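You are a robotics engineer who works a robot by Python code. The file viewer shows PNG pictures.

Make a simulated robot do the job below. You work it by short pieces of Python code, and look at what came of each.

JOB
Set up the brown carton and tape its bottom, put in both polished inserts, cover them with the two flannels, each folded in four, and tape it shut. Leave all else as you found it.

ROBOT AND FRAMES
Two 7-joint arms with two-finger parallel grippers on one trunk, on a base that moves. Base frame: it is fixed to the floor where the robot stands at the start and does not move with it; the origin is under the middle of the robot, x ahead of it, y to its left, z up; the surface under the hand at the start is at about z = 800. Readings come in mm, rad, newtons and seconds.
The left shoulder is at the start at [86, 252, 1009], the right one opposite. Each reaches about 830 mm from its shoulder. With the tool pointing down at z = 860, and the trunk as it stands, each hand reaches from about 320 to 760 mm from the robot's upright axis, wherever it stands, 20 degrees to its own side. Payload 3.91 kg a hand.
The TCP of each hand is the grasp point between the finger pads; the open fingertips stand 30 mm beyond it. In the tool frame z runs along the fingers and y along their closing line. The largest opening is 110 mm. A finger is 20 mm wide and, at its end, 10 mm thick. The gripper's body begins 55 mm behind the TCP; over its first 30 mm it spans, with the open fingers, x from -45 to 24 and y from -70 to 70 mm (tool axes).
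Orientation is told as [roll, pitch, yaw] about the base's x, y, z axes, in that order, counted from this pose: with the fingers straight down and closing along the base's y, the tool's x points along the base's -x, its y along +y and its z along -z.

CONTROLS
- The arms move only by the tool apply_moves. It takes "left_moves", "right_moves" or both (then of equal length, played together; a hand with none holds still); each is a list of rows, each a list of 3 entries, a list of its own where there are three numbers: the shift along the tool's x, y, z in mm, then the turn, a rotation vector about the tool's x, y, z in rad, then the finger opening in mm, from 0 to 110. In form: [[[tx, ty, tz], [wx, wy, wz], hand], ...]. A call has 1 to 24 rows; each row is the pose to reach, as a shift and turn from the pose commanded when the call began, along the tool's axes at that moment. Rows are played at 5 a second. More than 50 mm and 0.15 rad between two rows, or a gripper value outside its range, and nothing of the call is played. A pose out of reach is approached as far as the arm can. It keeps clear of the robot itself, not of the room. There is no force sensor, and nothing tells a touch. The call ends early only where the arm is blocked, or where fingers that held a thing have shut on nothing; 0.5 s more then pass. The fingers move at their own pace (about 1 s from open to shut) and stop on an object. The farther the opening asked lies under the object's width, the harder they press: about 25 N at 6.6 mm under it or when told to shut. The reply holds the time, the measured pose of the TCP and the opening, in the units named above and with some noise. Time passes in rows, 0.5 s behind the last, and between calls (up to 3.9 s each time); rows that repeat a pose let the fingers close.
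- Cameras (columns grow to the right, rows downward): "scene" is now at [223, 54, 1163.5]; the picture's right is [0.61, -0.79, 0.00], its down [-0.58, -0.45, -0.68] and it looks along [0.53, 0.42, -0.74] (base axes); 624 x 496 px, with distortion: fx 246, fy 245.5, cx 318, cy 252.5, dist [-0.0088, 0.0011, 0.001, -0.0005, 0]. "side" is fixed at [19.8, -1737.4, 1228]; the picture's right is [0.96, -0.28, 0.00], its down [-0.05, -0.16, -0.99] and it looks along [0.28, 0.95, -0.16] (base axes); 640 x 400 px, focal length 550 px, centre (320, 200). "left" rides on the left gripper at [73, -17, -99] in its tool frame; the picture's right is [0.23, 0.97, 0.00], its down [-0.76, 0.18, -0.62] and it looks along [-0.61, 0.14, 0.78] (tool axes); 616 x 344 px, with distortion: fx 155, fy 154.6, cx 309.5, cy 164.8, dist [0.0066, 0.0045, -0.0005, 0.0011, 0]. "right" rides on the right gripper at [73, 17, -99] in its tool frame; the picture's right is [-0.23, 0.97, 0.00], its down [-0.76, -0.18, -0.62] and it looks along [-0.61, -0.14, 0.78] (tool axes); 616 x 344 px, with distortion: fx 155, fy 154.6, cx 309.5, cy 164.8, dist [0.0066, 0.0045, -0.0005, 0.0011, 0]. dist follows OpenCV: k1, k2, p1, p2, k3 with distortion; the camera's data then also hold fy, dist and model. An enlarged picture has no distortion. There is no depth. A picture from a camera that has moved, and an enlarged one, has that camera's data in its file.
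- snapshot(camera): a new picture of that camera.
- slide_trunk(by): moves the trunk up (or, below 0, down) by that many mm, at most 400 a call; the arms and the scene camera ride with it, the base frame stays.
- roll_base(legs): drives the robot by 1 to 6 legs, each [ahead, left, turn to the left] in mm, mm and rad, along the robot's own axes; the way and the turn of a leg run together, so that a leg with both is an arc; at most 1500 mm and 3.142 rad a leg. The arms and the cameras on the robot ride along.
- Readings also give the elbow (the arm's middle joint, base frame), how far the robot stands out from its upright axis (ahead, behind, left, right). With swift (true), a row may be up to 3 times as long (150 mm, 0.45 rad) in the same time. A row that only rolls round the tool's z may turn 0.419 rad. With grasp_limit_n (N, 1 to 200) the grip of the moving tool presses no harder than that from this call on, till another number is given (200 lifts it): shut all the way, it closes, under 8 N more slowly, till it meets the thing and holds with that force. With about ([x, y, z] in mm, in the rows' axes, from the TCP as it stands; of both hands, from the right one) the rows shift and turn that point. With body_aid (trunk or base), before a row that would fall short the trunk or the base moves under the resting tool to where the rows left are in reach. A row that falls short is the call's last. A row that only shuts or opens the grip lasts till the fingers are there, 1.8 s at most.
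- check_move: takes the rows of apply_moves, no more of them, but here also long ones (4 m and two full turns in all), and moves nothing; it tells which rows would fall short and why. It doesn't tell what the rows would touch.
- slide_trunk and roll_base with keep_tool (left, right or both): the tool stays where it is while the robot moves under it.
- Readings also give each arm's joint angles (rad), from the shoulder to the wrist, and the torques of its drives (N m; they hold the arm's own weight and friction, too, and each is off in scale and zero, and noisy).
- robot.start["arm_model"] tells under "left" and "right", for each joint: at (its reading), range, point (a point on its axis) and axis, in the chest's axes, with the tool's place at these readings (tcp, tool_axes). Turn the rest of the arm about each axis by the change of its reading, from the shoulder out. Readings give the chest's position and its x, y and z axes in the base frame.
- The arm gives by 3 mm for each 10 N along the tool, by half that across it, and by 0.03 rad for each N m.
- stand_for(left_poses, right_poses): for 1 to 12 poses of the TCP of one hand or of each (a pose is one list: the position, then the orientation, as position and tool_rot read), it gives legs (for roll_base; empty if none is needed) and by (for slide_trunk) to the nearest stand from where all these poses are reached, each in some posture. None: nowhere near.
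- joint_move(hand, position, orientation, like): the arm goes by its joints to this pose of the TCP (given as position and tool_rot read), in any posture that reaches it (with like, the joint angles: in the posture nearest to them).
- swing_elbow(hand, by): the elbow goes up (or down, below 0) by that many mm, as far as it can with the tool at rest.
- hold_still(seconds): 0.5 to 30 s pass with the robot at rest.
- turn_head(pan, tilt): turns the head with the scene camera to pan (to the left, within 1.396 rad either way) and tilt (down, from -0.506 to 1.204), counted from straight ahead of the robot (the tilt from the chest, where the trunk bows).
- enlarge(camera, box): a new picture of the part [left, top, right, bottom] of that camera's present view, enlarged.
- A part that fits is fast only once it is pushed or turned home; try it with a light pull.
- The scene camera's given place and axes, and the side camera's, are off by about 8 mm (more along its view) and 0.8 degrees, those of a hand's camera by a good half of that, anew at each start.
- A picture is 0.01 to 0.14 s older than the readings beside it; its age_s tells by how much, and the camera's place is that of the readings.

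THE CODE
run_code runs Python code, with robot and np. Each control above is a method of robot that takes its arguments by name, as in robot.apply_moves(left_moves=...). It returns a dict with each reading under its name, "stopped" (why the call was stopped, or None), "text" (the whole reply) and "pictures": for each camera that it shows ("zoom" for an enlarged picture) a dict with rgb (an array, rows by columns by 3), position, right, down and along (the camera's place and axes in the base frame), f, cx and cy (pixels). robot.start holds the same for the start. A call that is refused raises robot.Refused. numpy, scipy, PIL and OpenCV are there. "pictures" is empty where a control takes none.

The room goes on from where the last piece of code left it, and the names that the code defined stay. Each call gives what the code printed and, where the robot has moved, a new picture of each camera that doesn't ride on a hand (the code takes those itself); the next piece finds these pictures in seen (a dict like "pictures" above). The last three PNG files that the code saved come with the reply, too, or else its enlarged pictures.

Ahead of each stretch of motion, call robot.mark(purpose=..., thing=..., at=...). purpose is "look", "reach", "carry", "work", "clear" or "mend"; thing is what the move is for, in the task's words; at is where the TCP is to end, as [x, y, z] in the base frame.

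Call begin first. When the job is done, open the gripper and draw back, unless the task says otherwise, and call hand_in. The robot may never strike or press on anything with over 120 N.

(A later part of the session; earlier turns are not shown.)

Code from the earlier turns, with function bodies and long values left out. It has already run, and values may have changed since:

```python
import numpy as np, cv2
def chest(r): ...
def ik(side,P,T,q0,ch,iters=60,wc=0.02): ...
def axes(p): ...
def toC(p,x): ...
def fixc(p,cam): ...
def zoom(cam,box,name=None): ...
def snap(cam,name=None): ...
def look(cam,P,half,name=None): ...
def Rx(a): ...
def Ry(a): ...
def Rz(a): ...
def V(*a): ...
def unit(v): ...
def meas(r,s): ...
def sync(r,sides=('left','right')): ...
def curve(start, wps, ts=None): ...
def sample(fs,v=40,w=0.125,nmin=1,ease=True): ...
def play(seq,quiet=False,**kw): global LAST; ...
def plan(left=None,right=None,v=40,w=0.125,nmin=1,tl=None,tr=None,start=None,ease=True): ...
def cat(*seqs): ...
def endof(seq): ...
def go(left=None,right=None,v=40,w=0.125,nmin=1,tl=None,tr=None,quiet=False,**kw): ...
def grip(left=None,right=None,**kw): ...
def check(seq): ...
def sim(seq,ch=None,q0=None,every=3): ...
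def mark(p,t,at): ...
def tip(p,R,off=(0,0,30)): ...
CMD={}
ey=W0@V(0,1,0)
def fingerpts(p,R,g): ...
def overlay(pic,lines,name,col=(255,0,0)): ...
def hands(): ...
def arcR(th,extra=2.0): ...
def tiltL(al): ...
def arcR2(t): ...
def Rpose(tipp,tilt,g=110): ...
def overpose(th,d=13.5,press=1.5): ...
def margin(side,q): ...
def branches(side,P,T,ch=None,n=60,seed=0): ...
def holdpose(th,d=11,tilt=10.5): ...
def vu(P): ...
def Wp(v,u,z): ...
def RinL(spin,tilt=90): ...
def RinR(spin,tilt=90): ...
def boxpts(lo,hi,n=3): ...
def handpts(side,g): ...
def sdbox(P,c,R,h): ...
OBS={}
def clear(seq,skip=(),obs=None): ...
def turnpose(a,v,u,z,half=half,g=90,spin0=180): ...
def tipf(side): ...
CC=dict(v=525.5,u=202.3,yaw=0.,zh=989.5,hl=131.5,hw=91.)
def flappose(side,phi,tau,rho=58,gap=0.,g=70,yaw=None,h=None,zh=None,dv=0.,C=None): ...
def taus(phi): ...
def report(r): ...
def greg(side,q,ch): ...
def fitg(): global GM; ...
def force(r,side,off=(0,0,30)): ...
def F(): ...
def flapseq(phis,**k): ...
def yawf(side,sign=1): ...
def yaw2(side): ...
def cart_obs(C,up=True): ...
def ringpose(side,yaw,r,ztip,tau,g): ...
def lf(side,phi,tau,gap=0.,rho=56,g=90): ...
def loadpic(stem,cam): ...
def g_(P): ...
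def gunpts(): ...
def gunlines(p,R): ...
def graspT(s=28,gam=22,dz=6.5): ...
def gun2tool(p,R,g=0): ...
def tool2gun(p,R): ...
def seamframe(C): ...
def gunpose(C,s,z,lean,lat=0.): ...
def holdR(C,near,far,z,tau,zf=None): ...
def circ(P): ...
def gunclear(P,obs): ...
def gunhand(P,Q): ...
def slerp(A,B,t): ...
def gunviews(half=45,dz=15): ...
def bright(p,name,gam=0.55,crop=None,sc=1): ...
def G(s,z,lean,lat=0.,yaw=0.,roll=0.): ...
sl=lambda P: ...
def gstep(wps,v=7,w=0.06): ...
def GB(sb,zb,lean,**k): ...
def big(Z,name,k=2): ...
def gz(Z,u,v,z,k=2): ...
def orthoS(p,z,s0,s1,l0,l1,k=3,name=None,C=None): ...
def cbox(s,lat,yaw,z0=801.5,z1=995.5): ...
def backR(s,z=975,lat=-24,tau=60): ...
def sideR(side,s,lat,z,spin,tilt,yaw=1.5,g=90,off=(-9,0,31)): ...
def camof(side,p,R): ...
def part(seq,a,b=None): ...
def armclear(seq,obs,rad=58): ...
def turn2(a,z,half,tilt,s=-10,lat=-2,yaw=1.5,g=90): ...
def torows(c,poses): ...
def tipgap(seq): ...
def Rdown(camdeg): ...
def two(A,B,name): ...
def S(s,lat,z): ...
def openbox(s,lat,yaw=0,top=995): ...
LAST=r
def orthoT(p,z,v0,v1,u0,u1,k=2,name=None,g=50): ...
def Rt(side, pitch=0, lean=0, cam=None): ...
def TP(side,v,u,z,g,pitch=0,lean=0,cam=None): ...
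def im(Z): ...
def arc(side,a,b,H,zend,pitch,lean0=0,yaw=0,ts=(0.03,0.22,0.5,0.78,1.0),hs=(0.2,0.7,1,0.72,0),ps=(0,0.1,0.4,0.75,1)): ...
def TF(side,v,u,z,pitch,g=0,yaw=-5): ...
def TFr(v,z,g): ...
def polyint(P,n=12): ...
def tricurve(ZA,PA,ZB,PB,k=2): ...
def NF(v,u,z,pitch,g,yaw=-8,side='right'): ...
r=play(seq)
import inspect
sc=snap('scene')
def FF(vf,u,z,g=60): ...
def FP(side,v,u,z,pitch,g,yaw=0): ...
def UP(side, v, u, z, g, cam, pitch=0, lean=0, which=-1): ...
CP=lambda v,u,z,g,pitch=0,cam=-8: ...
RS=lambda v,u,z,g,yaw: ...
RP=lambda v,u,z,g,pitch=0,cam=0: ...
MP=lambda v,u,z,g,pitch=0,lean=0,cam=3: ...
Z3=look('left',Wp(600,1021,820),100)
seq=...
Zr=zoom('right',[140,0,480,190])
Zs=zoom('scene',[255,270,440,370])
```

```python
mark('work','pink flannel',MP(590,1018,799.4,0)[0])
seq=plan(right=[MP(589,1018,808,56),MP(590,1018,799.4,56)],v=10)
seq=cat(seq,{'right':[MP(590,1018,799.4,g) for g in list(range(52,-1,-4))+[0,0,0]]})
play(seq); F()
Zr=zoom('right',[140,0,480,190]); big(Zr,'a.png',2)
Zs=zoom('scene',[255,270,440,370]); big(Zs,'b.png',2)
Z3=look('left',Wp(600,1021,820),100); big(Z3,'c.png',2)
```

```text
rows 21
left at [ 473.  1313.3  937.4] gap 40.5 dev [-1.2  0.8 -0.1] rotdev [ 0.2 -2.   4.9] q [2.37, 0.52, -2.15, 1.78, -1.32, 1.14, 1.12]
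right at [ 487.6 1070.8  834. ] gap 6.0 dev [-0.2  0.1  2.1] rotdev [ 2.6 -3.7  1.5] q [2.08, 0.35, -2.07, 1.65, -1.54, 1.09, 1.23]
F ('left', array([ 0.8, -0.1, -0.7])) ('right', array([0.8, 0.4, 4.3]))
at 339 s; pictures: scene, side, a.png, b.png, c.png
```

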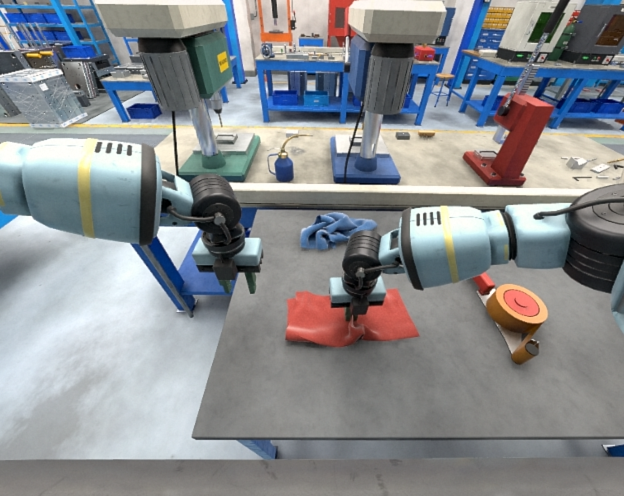

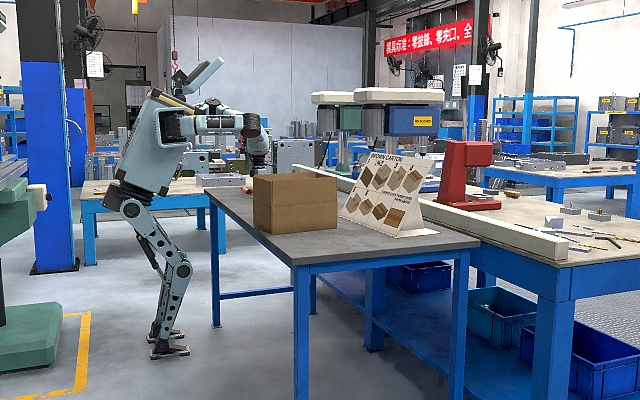

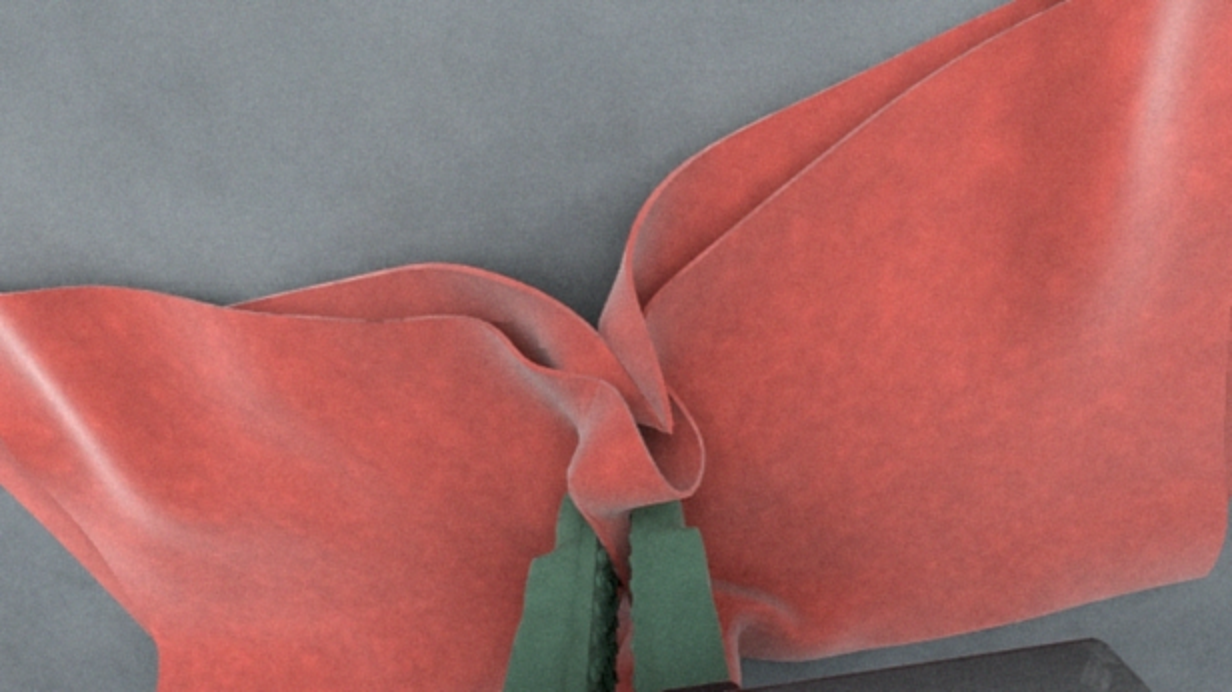

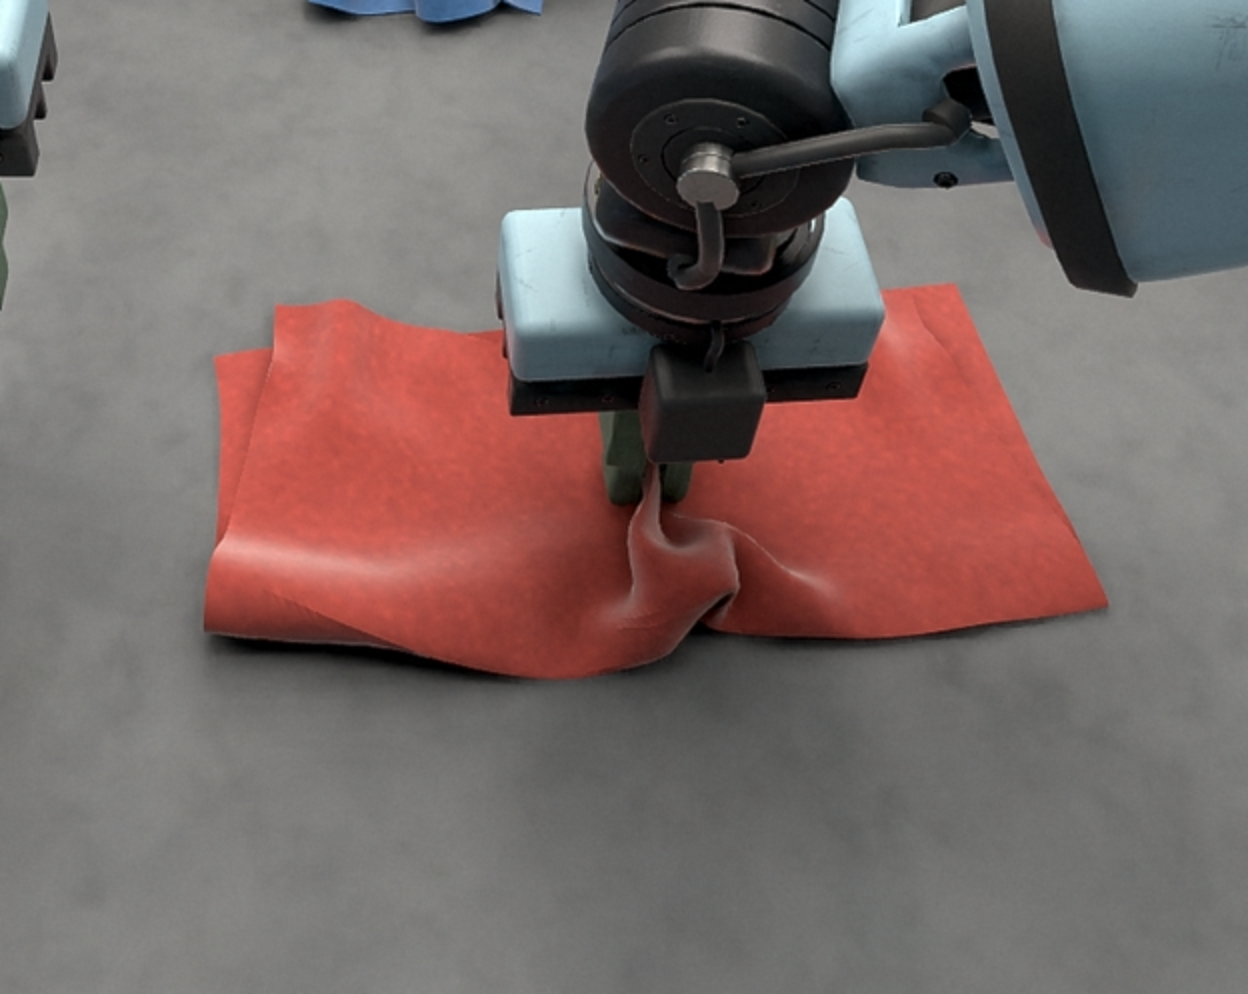

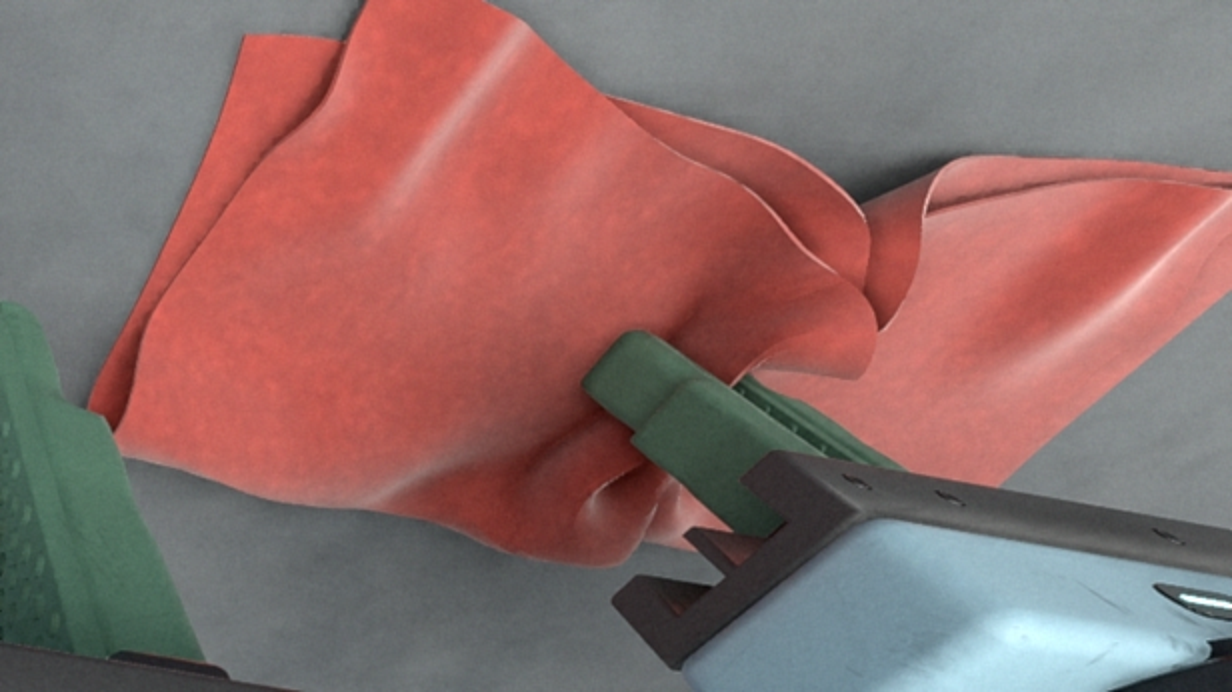

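```python
mark('work','pink flannel',MP(590,1018,1000,0)[0])
seq=plan(right=[MP(590,1018,1000,0)],v=28); sim(seq,every=8)
play(seq); F()
Zs=look('scene',Wp(590,1018,920),130); big(Zs,'b.png',2)
Z3=look('left',Wp(590,1018,920),130); big(Z3,'c.png',2)
Zside=look('side',Wp(590,1018,920),120); big(Zside,'a.png',2)
```

```text
right 0 p [ 488. 1071.  847.] err 0 0.00 [2.06, 0.37, -2.01, 1.67, -1.55, 1.15, 1.23] elbow [ 405.  801. 1162.] wrist [ 488. 1071. 1037.]
right 8 p [ 488. 1071. 1032.] err 0 0.00 [2.23, 0.45, -1.65, 1.71, -1.37, 1.56, 1.2] elbow [ 393.  777. 1221.] wrist [ 488. 1071. 1223.]
rows 9
left at [ 473.3 1313.4  937.2] gap 40.5 dev [-0.9  0.9 -0.3] rotdev [0.  0.  4.9] q [2.38, 0.52, -2.15, 1.78, -1.32, 1.14, 1.12]
right at [ 487.6 1071.1 1032.7] gap 3.8 dev [-0.2  0.4  0.2] rotdev [-6.4  2.1 -3.5] q [2.41, 0.41, -1.88, 1.71, -1.22, 1.39, 1.16]
F ('left', array([ 0.5, -0.3, -0.9])) ('right', array([ 0.4,  0.6, -0.4]))
at 344 s; pictures: scene, side, b.png, c.png, a.png
```

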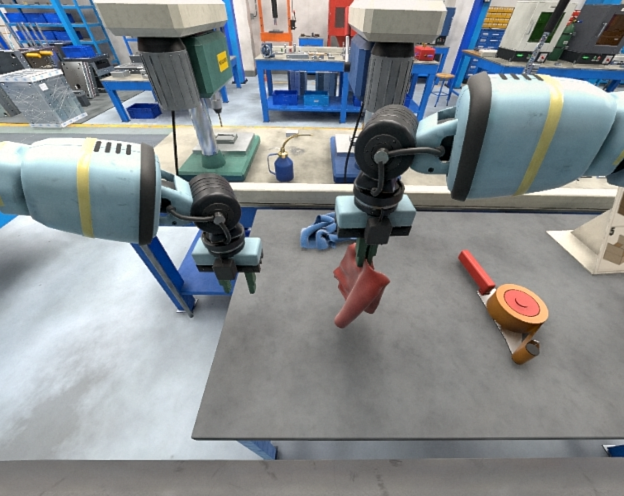

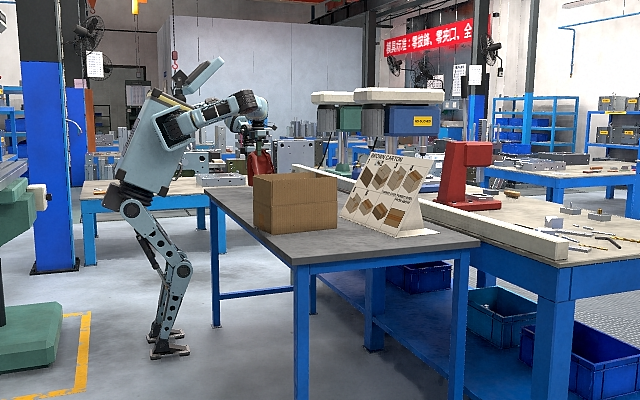

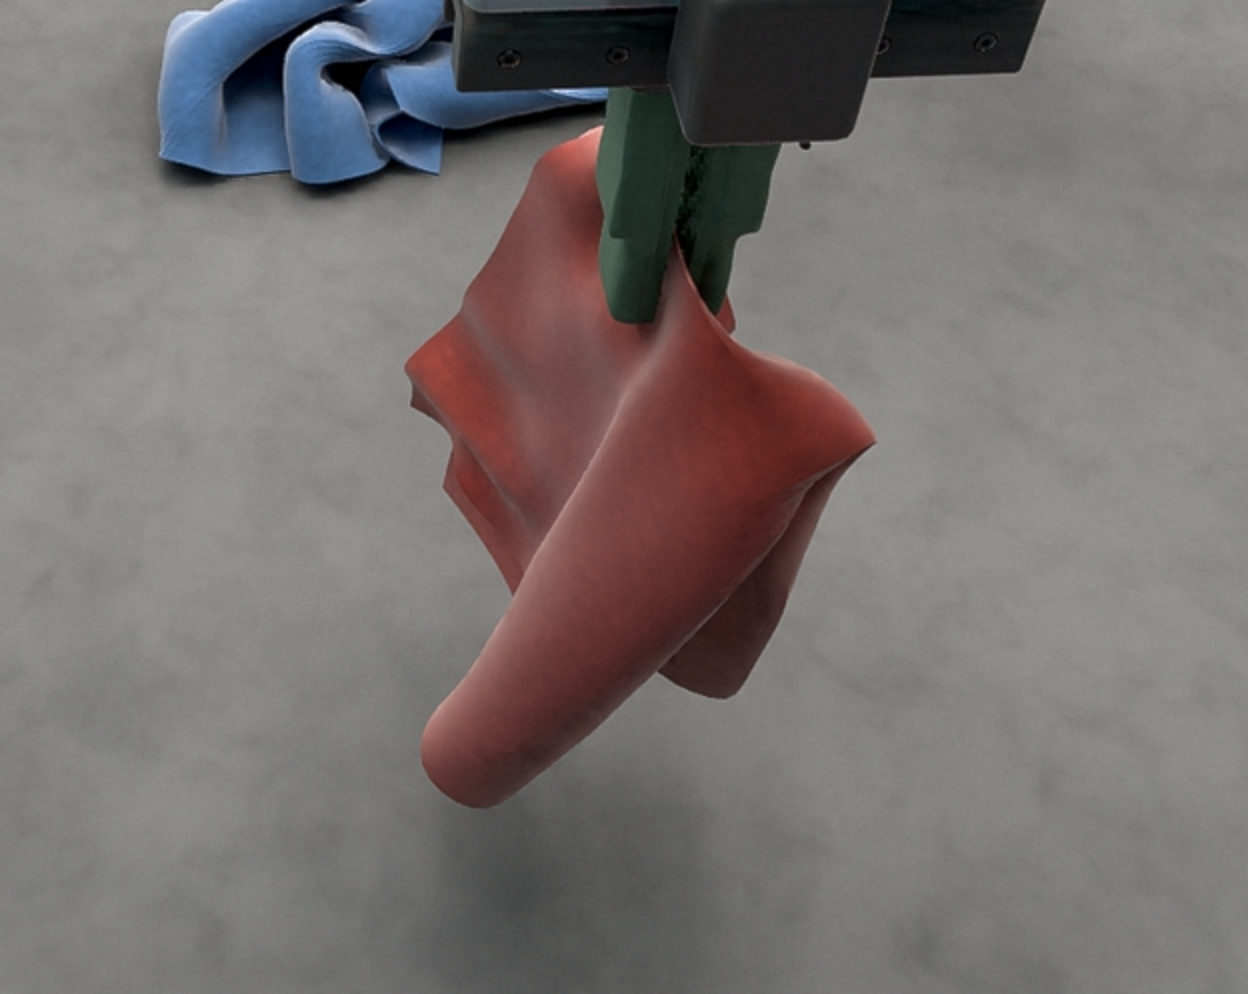

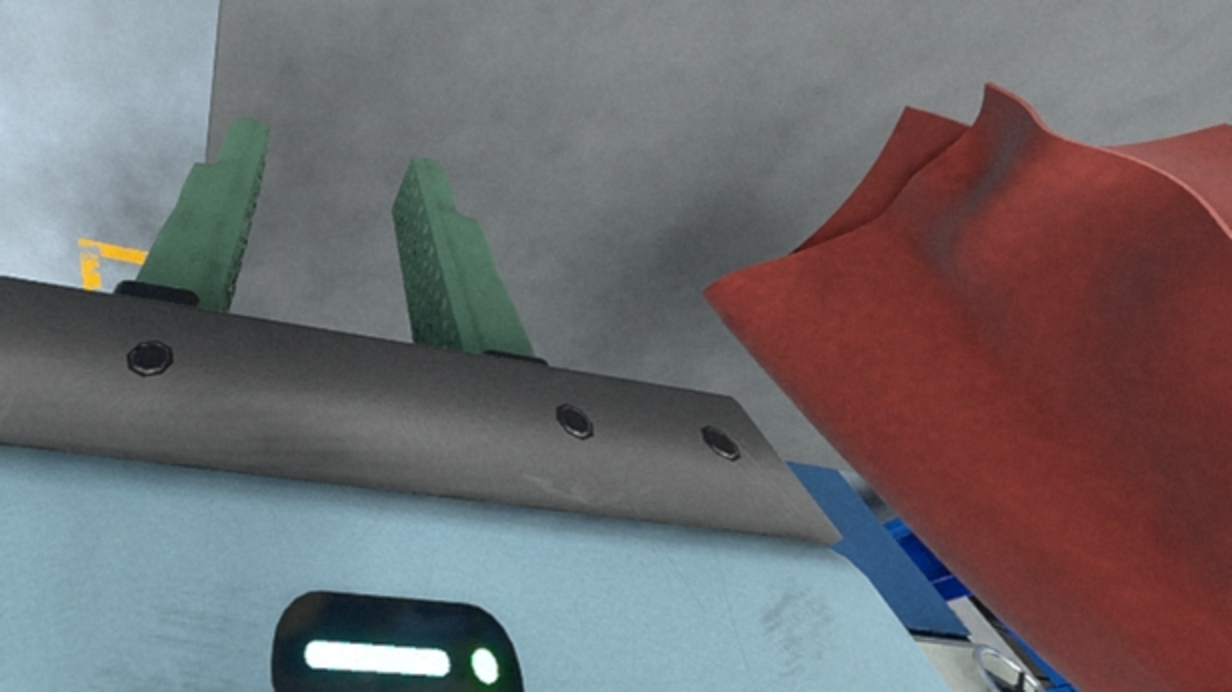

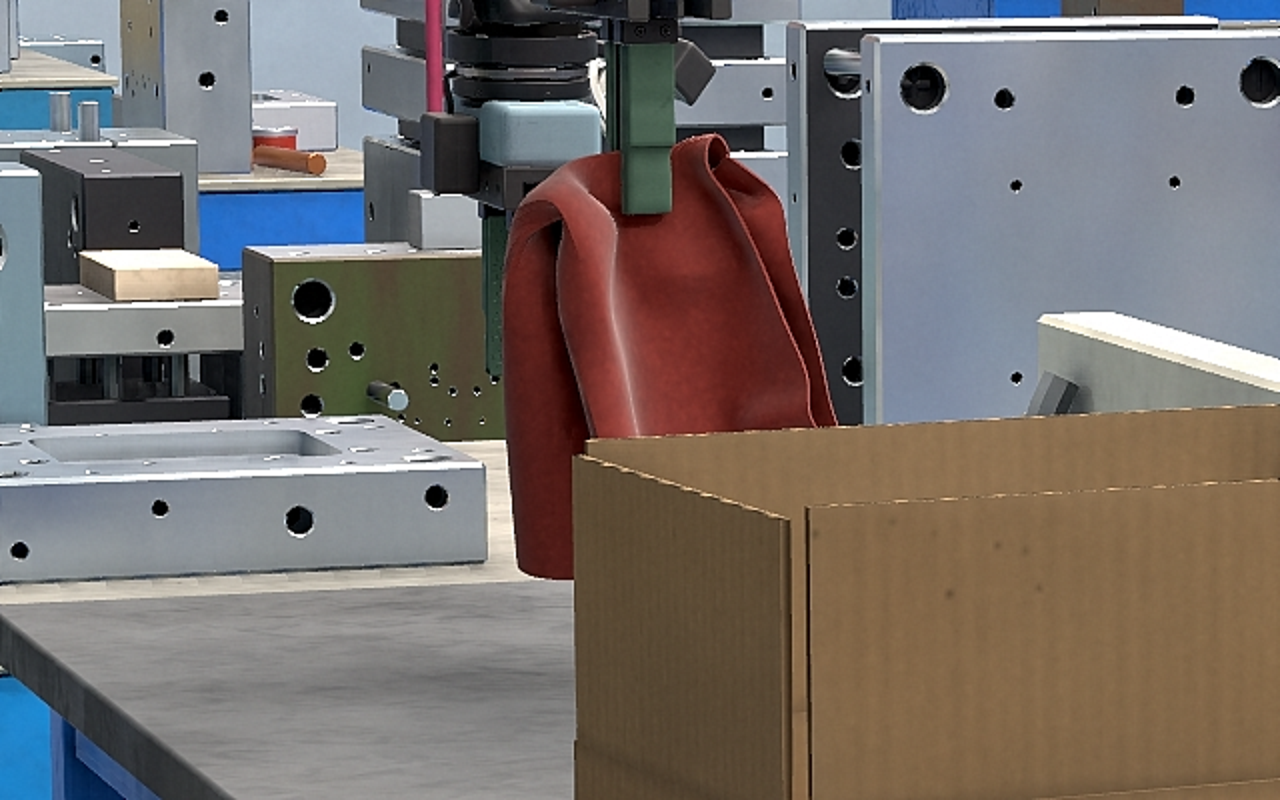

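```python
Zr=zoom('right',[200,40,440,175]); big(Zr,'a.png',2)
l=snap('left'); big(l,'b.png',2)
Zs=look('scene',Wp(590,1018,900),120); big(Zs,'c.png',2)
```

```text
at 344 s; pictures: a.png, b.png, c.png
```

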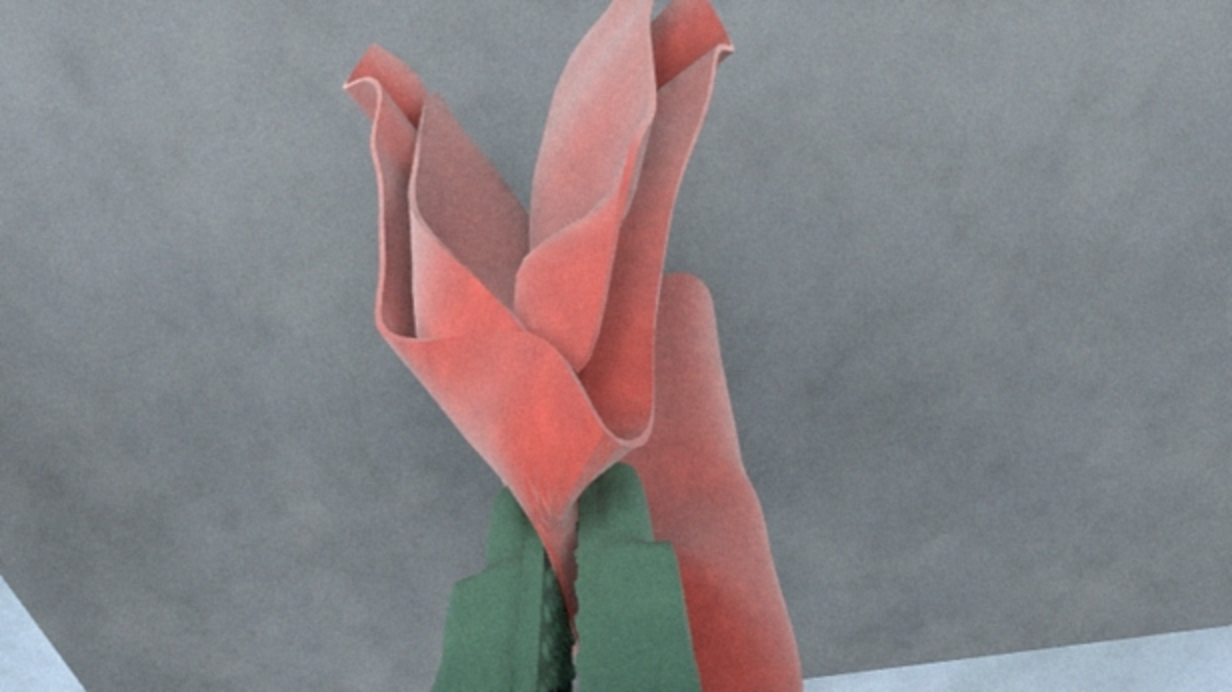

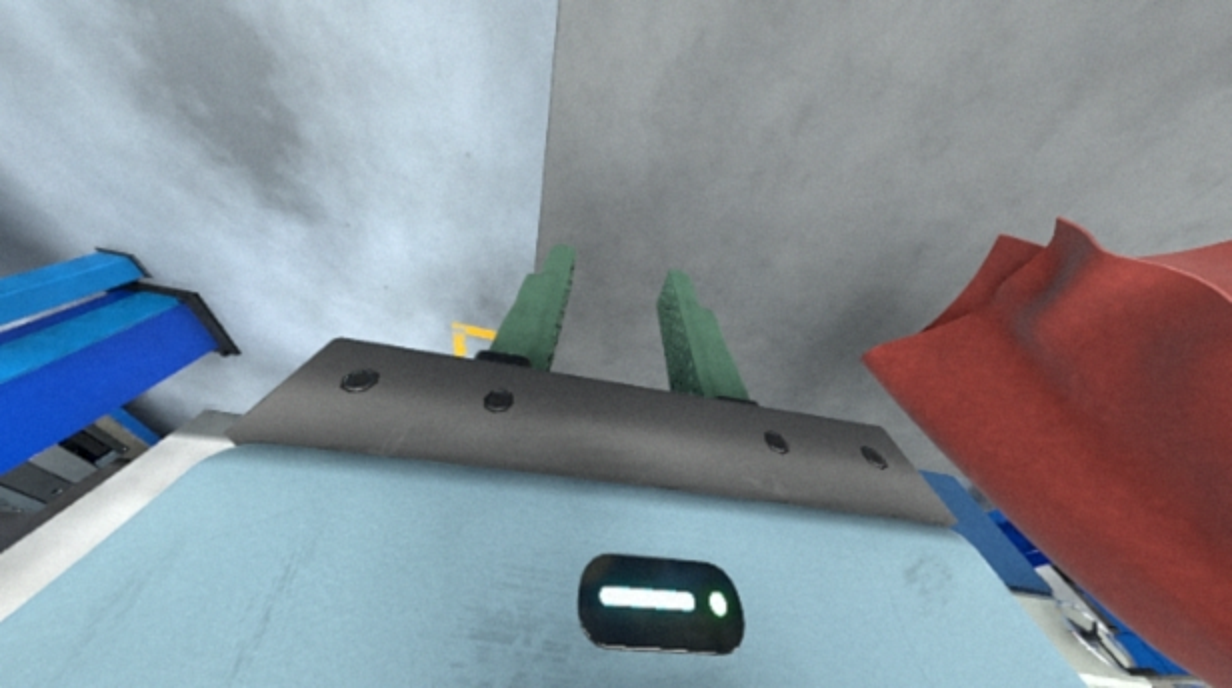

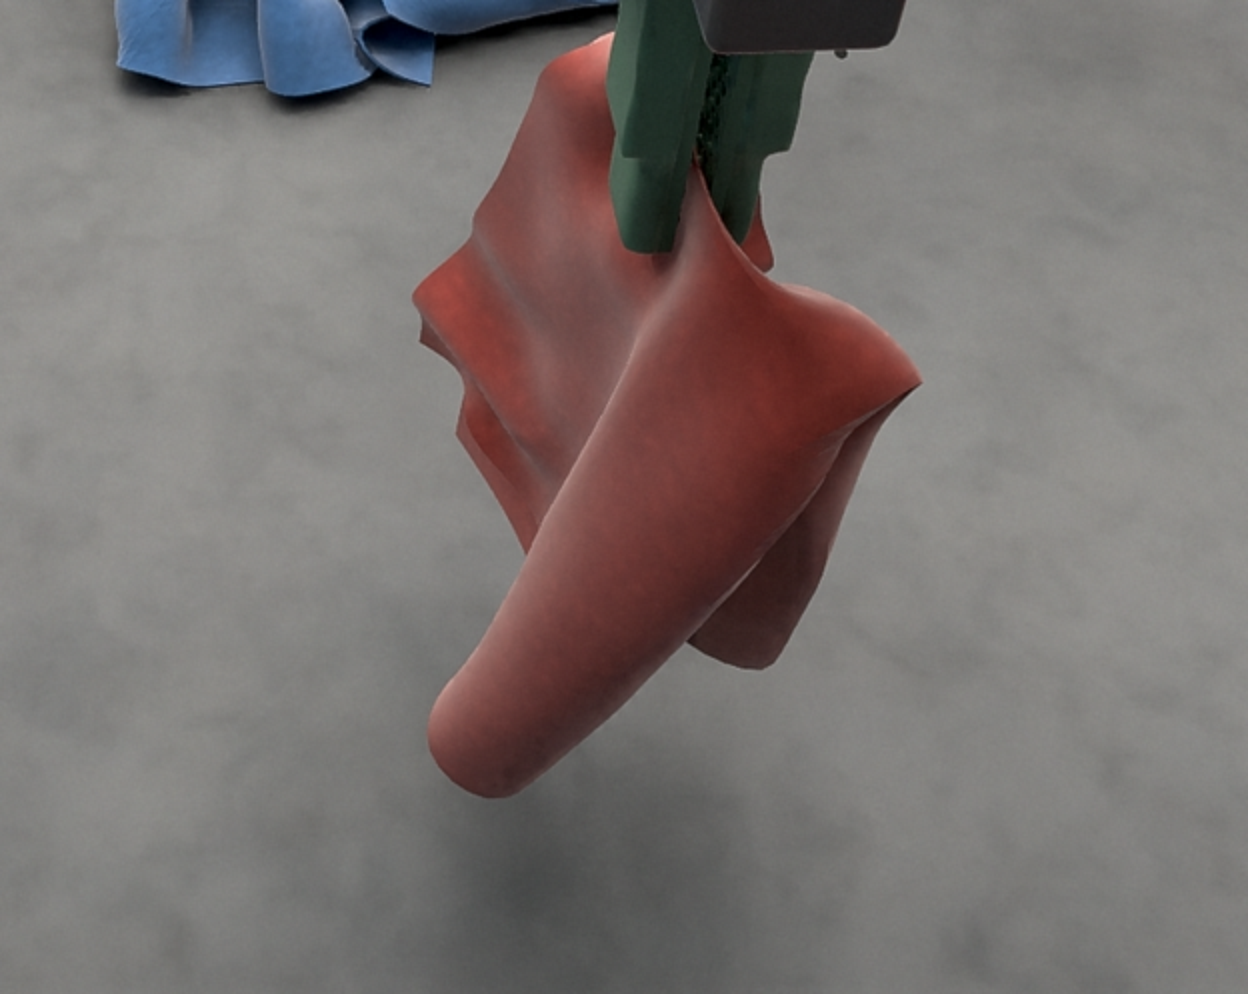

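```python
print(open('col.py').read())
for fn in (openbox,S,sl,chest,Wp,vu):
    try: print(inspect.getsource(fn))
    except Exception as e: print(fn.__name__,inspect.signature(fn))
print(chest(LAST)); print(list(OBS.keys()) if isinstance(OBS,dict) else OBS)
print([j['range'] for j in robot.start['arm_model']['right']['joints']] if 'joints' in robot.start['arm_model']['right'] else robot.start['arm_model']['right'])
print([k for k in LAST.keys()])
```

```text
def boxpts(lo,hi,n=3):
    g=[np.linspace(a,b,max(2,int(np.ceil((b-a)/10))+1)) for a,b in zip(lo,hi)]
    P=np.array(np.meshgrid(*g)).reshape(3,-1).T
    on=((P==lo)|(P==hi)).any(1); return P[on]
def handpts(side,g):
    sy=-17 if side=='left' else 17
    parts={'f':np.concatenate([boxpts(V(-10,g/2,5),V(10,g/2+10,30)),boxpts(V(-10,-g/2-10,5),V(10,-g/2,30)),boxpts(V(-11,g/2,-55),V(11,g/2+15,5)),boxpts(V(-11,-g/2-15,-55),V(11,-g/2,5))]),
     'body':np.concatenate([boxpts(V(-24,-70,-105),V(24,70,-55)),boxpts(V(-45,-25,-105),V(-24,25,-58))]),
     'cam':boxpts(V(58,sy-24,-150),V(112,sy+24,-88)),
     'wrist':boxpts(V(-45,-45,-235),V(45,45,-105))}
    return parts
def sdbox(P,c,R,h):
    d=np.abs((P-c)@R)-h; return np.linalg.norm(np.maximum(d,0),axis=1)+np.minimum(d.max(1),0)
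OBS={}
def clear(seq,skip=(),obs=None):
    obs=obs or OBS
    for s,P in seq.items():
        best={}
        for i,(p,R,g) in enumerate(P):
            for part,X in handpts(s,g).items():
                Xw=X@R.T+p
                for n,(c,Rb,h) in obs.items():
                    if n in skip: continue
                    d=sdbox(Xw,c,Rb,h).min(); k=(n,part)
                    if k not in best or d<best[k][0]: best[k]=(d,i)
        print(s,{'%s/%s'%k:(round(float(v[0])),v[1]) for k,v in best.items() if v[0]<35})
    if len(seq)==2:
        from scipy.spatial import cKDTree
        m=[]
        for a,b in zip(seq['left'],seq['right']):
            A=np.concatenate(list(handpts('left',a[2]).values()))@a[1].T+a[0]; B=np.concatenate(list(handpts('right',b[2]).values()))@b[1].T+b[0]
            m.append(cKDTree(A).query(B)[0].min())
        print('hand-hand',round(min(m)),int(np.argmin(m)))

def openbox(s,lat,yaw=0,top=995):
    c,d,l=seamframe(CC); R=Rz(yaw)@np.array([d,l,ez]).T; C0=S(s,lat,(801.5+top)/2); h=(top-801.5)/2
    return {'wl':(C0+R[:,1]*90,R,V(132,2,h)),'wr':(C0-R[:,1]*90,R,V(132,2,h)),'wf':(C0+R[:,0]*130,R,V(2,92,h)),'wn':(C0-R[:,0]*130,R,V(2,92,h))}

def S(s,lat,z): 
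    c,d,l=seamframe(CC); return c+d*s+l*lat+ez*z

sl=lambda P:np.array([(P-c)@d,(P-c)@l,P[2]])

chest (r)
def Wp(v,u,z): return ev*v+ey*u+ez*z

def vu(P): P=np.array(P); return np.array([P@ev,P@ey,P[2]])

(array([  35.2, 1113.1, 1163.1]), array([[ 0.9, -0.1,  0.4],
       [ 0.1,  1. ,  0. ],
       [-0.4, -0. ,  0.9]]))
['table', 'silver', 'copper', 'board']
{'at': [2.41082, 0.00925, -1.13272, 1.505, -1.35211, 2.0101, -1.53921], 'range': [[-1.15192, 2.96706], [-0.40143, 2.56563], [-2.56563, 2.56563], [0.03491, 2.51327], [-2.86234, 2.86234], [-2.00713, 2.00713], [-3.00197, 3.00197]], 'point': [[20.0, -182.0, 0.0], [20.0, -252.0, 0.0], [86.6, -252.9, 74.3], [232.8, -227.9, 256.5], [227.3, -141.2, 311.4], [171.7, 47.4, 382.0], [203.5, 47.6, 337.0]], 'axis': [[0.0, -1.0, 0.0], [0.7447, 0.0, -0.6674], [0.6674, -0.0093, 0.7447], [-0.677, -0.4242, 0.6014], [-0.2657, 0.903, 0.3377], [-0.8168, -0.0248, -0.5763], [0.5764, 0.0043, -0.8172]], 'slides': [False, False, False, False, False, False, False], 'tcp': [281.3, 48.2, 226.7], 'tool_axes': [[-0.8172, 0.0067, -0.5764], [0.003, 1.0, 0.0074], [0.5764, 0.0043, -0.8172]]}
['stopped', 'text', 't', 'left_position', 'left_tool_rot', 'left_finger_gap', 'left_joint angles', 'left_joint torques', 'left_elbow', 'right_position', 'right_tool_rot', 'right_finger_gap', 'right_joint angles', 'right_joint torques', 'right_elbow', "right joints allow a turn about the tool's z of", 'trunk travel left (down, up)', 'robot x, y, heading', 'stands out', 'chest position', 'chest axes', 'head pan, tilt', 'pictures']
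at 344 s; pictures: none, as the robot has not moved
```

```python
print(LAST['trunk travel left (down, up)'],LAST['robot x, y, heading'],LAST['stands out'])
CS,CL=-11,3.5
def IN(s,l,z,g=0,pitch=0,lean=5,yaw=0):
    P=vu(S(CS+s,CL+l,z)); return TP('right',P[0],P[1],z,g,pitch,lean,95.9+yaw)
DU=-520
def shifted(P,du): return [P[0]+ey*du,P[1],P[2]]
ch0=chest(LAST); ch1=(ch0[0]+ey*DU,ch0[1])
pre=shifted(IN(70,-12,1172,0,12),-DU)
seq1=plan(right=[MP(585,950,1100,0,5,2,40),pre])
q=sim(seq1,every=4)
st={'right':IN(70,-12,1172,0,12),'left':CMD['left']}
seq2=plan(right=[IN(75,-12,1030,0,8),IN(95,-12,975,0,8),IN(60,-12,945,0,0),IN(0,-12,900,0,-6),IN(-60,-12,845,0,-10)],start=st)
sim(seq2,ch=ch1,q0=q,every=2)
OB=dict(openbox(CS,CL)); OB['board']=OBS['board']
clear(seq2,obs=OB)
```

```text
[-417.0, 97.0] [-2.5, 1107.8, 0.098] [600.0, 280.0, 470.0, 430.0]
right 0 p [ 488. 1067. 1045.] err 0 0.00 [2.39, 0.44, -1.83, 1.72, -1.25, 1.43, 1.1] elbow [ 381.  778. 1265.] wrist [ 486. 1067. 1235.]
right 4 p [ 487. 1018. 1119.] err 0 0.00 [2.4, 0.6, -1.61, 1.78, -1.28, 1.63, 0.61] elbow [ 362.  728. 1264.] wrist [ 473. 1012. 1308.]
right 8 p [ 488.  928. 1168.] err 0 0.00 [2.4, 0.83, -1.46, 1.82, -1.29, 1.77, -0.0] elbow [ 325.  661. 1251.] wrist [ 465.  915. 1356.]
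right 12 p [ 494.  793. 1199.] err 0 0.00 [2.38, 1.11, -1.33, 1.76, -1.34, 1.9, -0.79] elbow [ 266.  597. 1225.] wrist [ 460.  775. 1385.]
right 14 p [ 496.  741. 1204.] err 0 0.00 [2.35, 1.18, -1.28, 1.69, -1.38, 1.93, -1.09] elbow [ 246.  582. 1214.] wrist [ 459.  721. 1389.]
right 0 p [ 547.  224. 1182.] err 0 0.00 [2.3, 1.21, -1.28, 1.73, -1.39, 1.9, -1.09] elbow [ 293.   60. 1205.] wrist [ 513.  204. 1368.]
right 2 p [ 550.  224. 1109.] err 0 0.00 [2.15, 1.27, -1.31, 1.81, -1.44, 1.77, -1.1] elbow [ 283.   51. 1180.] wrist [ 524.  205. 1296.]
right 4 p [ 563.  227. 1037.] err 0 0.00 [1.99, 1.28, -1.34, 1.83, -1.52, 1.61, -1.11] elbow [ 281.   49. 1160.] wrist [ 538.  208. 1225.]
right 6 p [551. 224. 983.] err 0 0.00 [1.89, 1.27, -1.37, 1.81, -1.52, 1.59, -1.14] elbow [ 283.   50. 1145.] wrist [ 548.  207. 1172.]
right 8 p [494. 212. 937.] err 0 0.00 [1.77, 1.38, -1.39, 1.93, -1.51, 1.57, -1.13] elbow [ 251.   36. 1138.] wrist [ 514.  197. 1126.]
right 10 p [442. 201. 887.] err 0 0.00 [1.63, 1.47, -1.42, 2.03, -1.54, 1.48, -1.14] elbow [ 219.   26. 1136.] wrist [ 475.  188. 1074.]
right 11 p [432. 199. 877.] err 0 0.00 [1.58, 1.49, -1.41, 2.05, -1.56, 1.45, -1.14] elbow [ 214.   24. 1135.] wrist [ 467.  186. 1063.]
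right {'wf/f': (23, 5), 'wr/body': (17, 11), 'wf/body': (23, 7), 'wn/body': (13, 11), 'wl/cam': (0, 10), 'wr/wrist': (15, 11)}
at 344 s; pictures: none, as the robot has not moved
```

```python
pre=shifted(IN(50,-12,1176,0,12,0),-DU)
mark('carry','pink flannel',IN(50,-12,1176,0,12,0)[0])
seq1=plan(right=[MP(585,950,1100,0,5,0,40),pre],left=[CP(590,1240,965,40,0,0)],v=40,w=0.11)
check(seq1); play(seq1)
r=robot.roll_base(legs=[[0,DU,0]]); print(r['text'][:300]); LAST=r; sync(r); print(r['robot x, y, heading'], sl(CMD['right'][0]), r['right_finger_gap'])
robot.turn_head(pan=-0.9,tilt=0.8)
sc=snap('scene'); big(sc,'a.png',2)
Zr=zoom('right',[170,20,470,188]); big(Zr,'b.png',2)
Zside=look('side',S(CS,CL,1030),220); big(Zside,'c.png',2)
```

```text
left 16 every row is in reach
right 16 every row is in reach
rows 16
left at [ 464.1 1312.5  997.5] gap 40.5 dev [-0.1  0.9  0. ] rotdev [ 0.2 -2.   4.9] q [2.47, 0.56, -2.08, 1.82, -1.24, 1.25, 1.11]
right at [ 476.2  740.3 1208. ] gap 3.8 dev [-0.4  0.4  0.2] rotdev [-0.1  2.4 -0.7] q [2.62, 1.21, -1.58, 1.78, -1.35, 1.9, -1.07]
t: 352.5
left_position: [514.4, 807.3, 997.5]
left_tool_rot: [-0.002, 0.002, -3.026]
left_finger_gap: 40.5
left_joint angles: [2.473, 0.562, -2.084, 1.824, -1.237, 1.248, 1.11]
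left_joint torques: [17.09, -1.0, 8.48, -2.81, -0.11, 0.08, -0.07]
left_elbow: [329.9, 1039.0, 1275.9]
right_position: [534
Traceback (most recent call last):
  File "code230", line 5, in <module>
    r=robot.roll_base(legs=[[0,DU,0]]); print(r['text'][:300]); LAST=r; sync(r); print(r['robot x, y, heading'], sl(CMD['right'][0]), r['right_finger_gap'])
                                                                                                                 ~~^^^^^^^^^^^^^^^^^
  File "code87", line 3, in <lambda>
    sl=lambda P:np.array([(P-c)@d,(P-c)@l,P[2]])
                                  ~~~~~^~
ValueError: matmul: Input operand 1 does not have enough dimensions (has 0, gufunc core with signature (n?,k),(k,m?)->(n?,m?) requires 1)
at 353 s; pictures: scene, side
```

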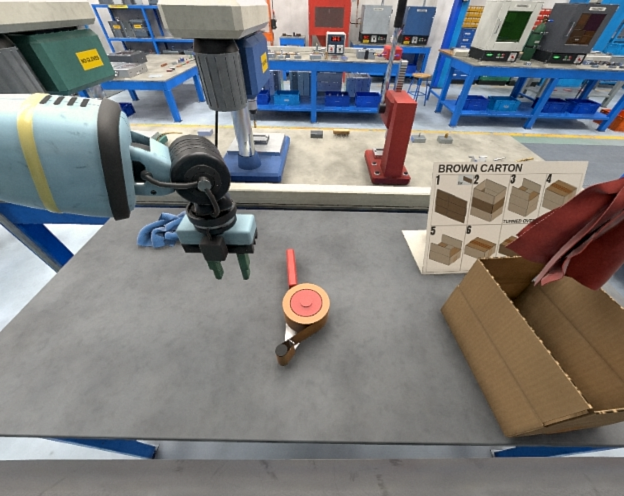

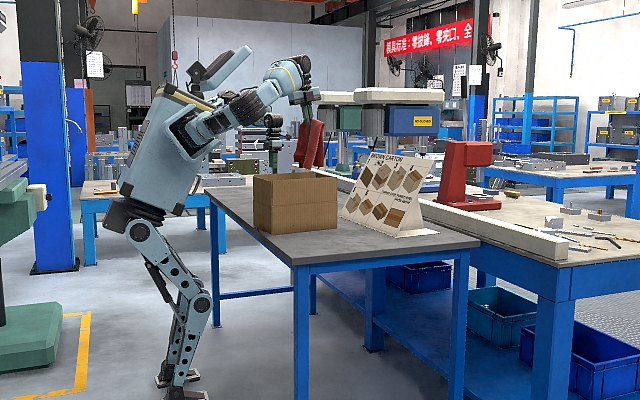

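```python
c,d,l=seamframe(CC)
def sl(P):
    c_,d_,l_=seamframe(CC); P=np.array(P); return np.array([(P-c_)@d_,(P-c_)@l_,P[2]])
print(LAST['robot x, y, heading'], sl(CMD['right'][0]), LAST['right_finger_gap'], CMD['right'][2])
mark('look','brown carton',CMD['right'][0])
r=robot.turn_head(pan=-0.85,tilt=0.8); LAST=r
sc=snap('scene'); big(sc,'a.png',2)
Zr=zoom('right',[170,20,470,188]); big(Zr,'b.png',2)
Zside=look('side',S(CS,CL,1030),220); big(Zside,'c.png',2)
import types
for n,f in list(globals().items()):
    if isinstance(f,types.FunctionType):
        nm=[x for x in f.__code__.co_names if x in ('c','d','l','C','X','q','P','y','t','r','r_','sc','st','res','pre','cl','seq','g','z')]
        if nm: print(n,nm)
```

```text
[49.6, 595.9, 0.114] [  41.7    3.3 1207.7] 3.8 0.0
at 355 s; pictures: scene, side, a.png, b.png, c.png
```

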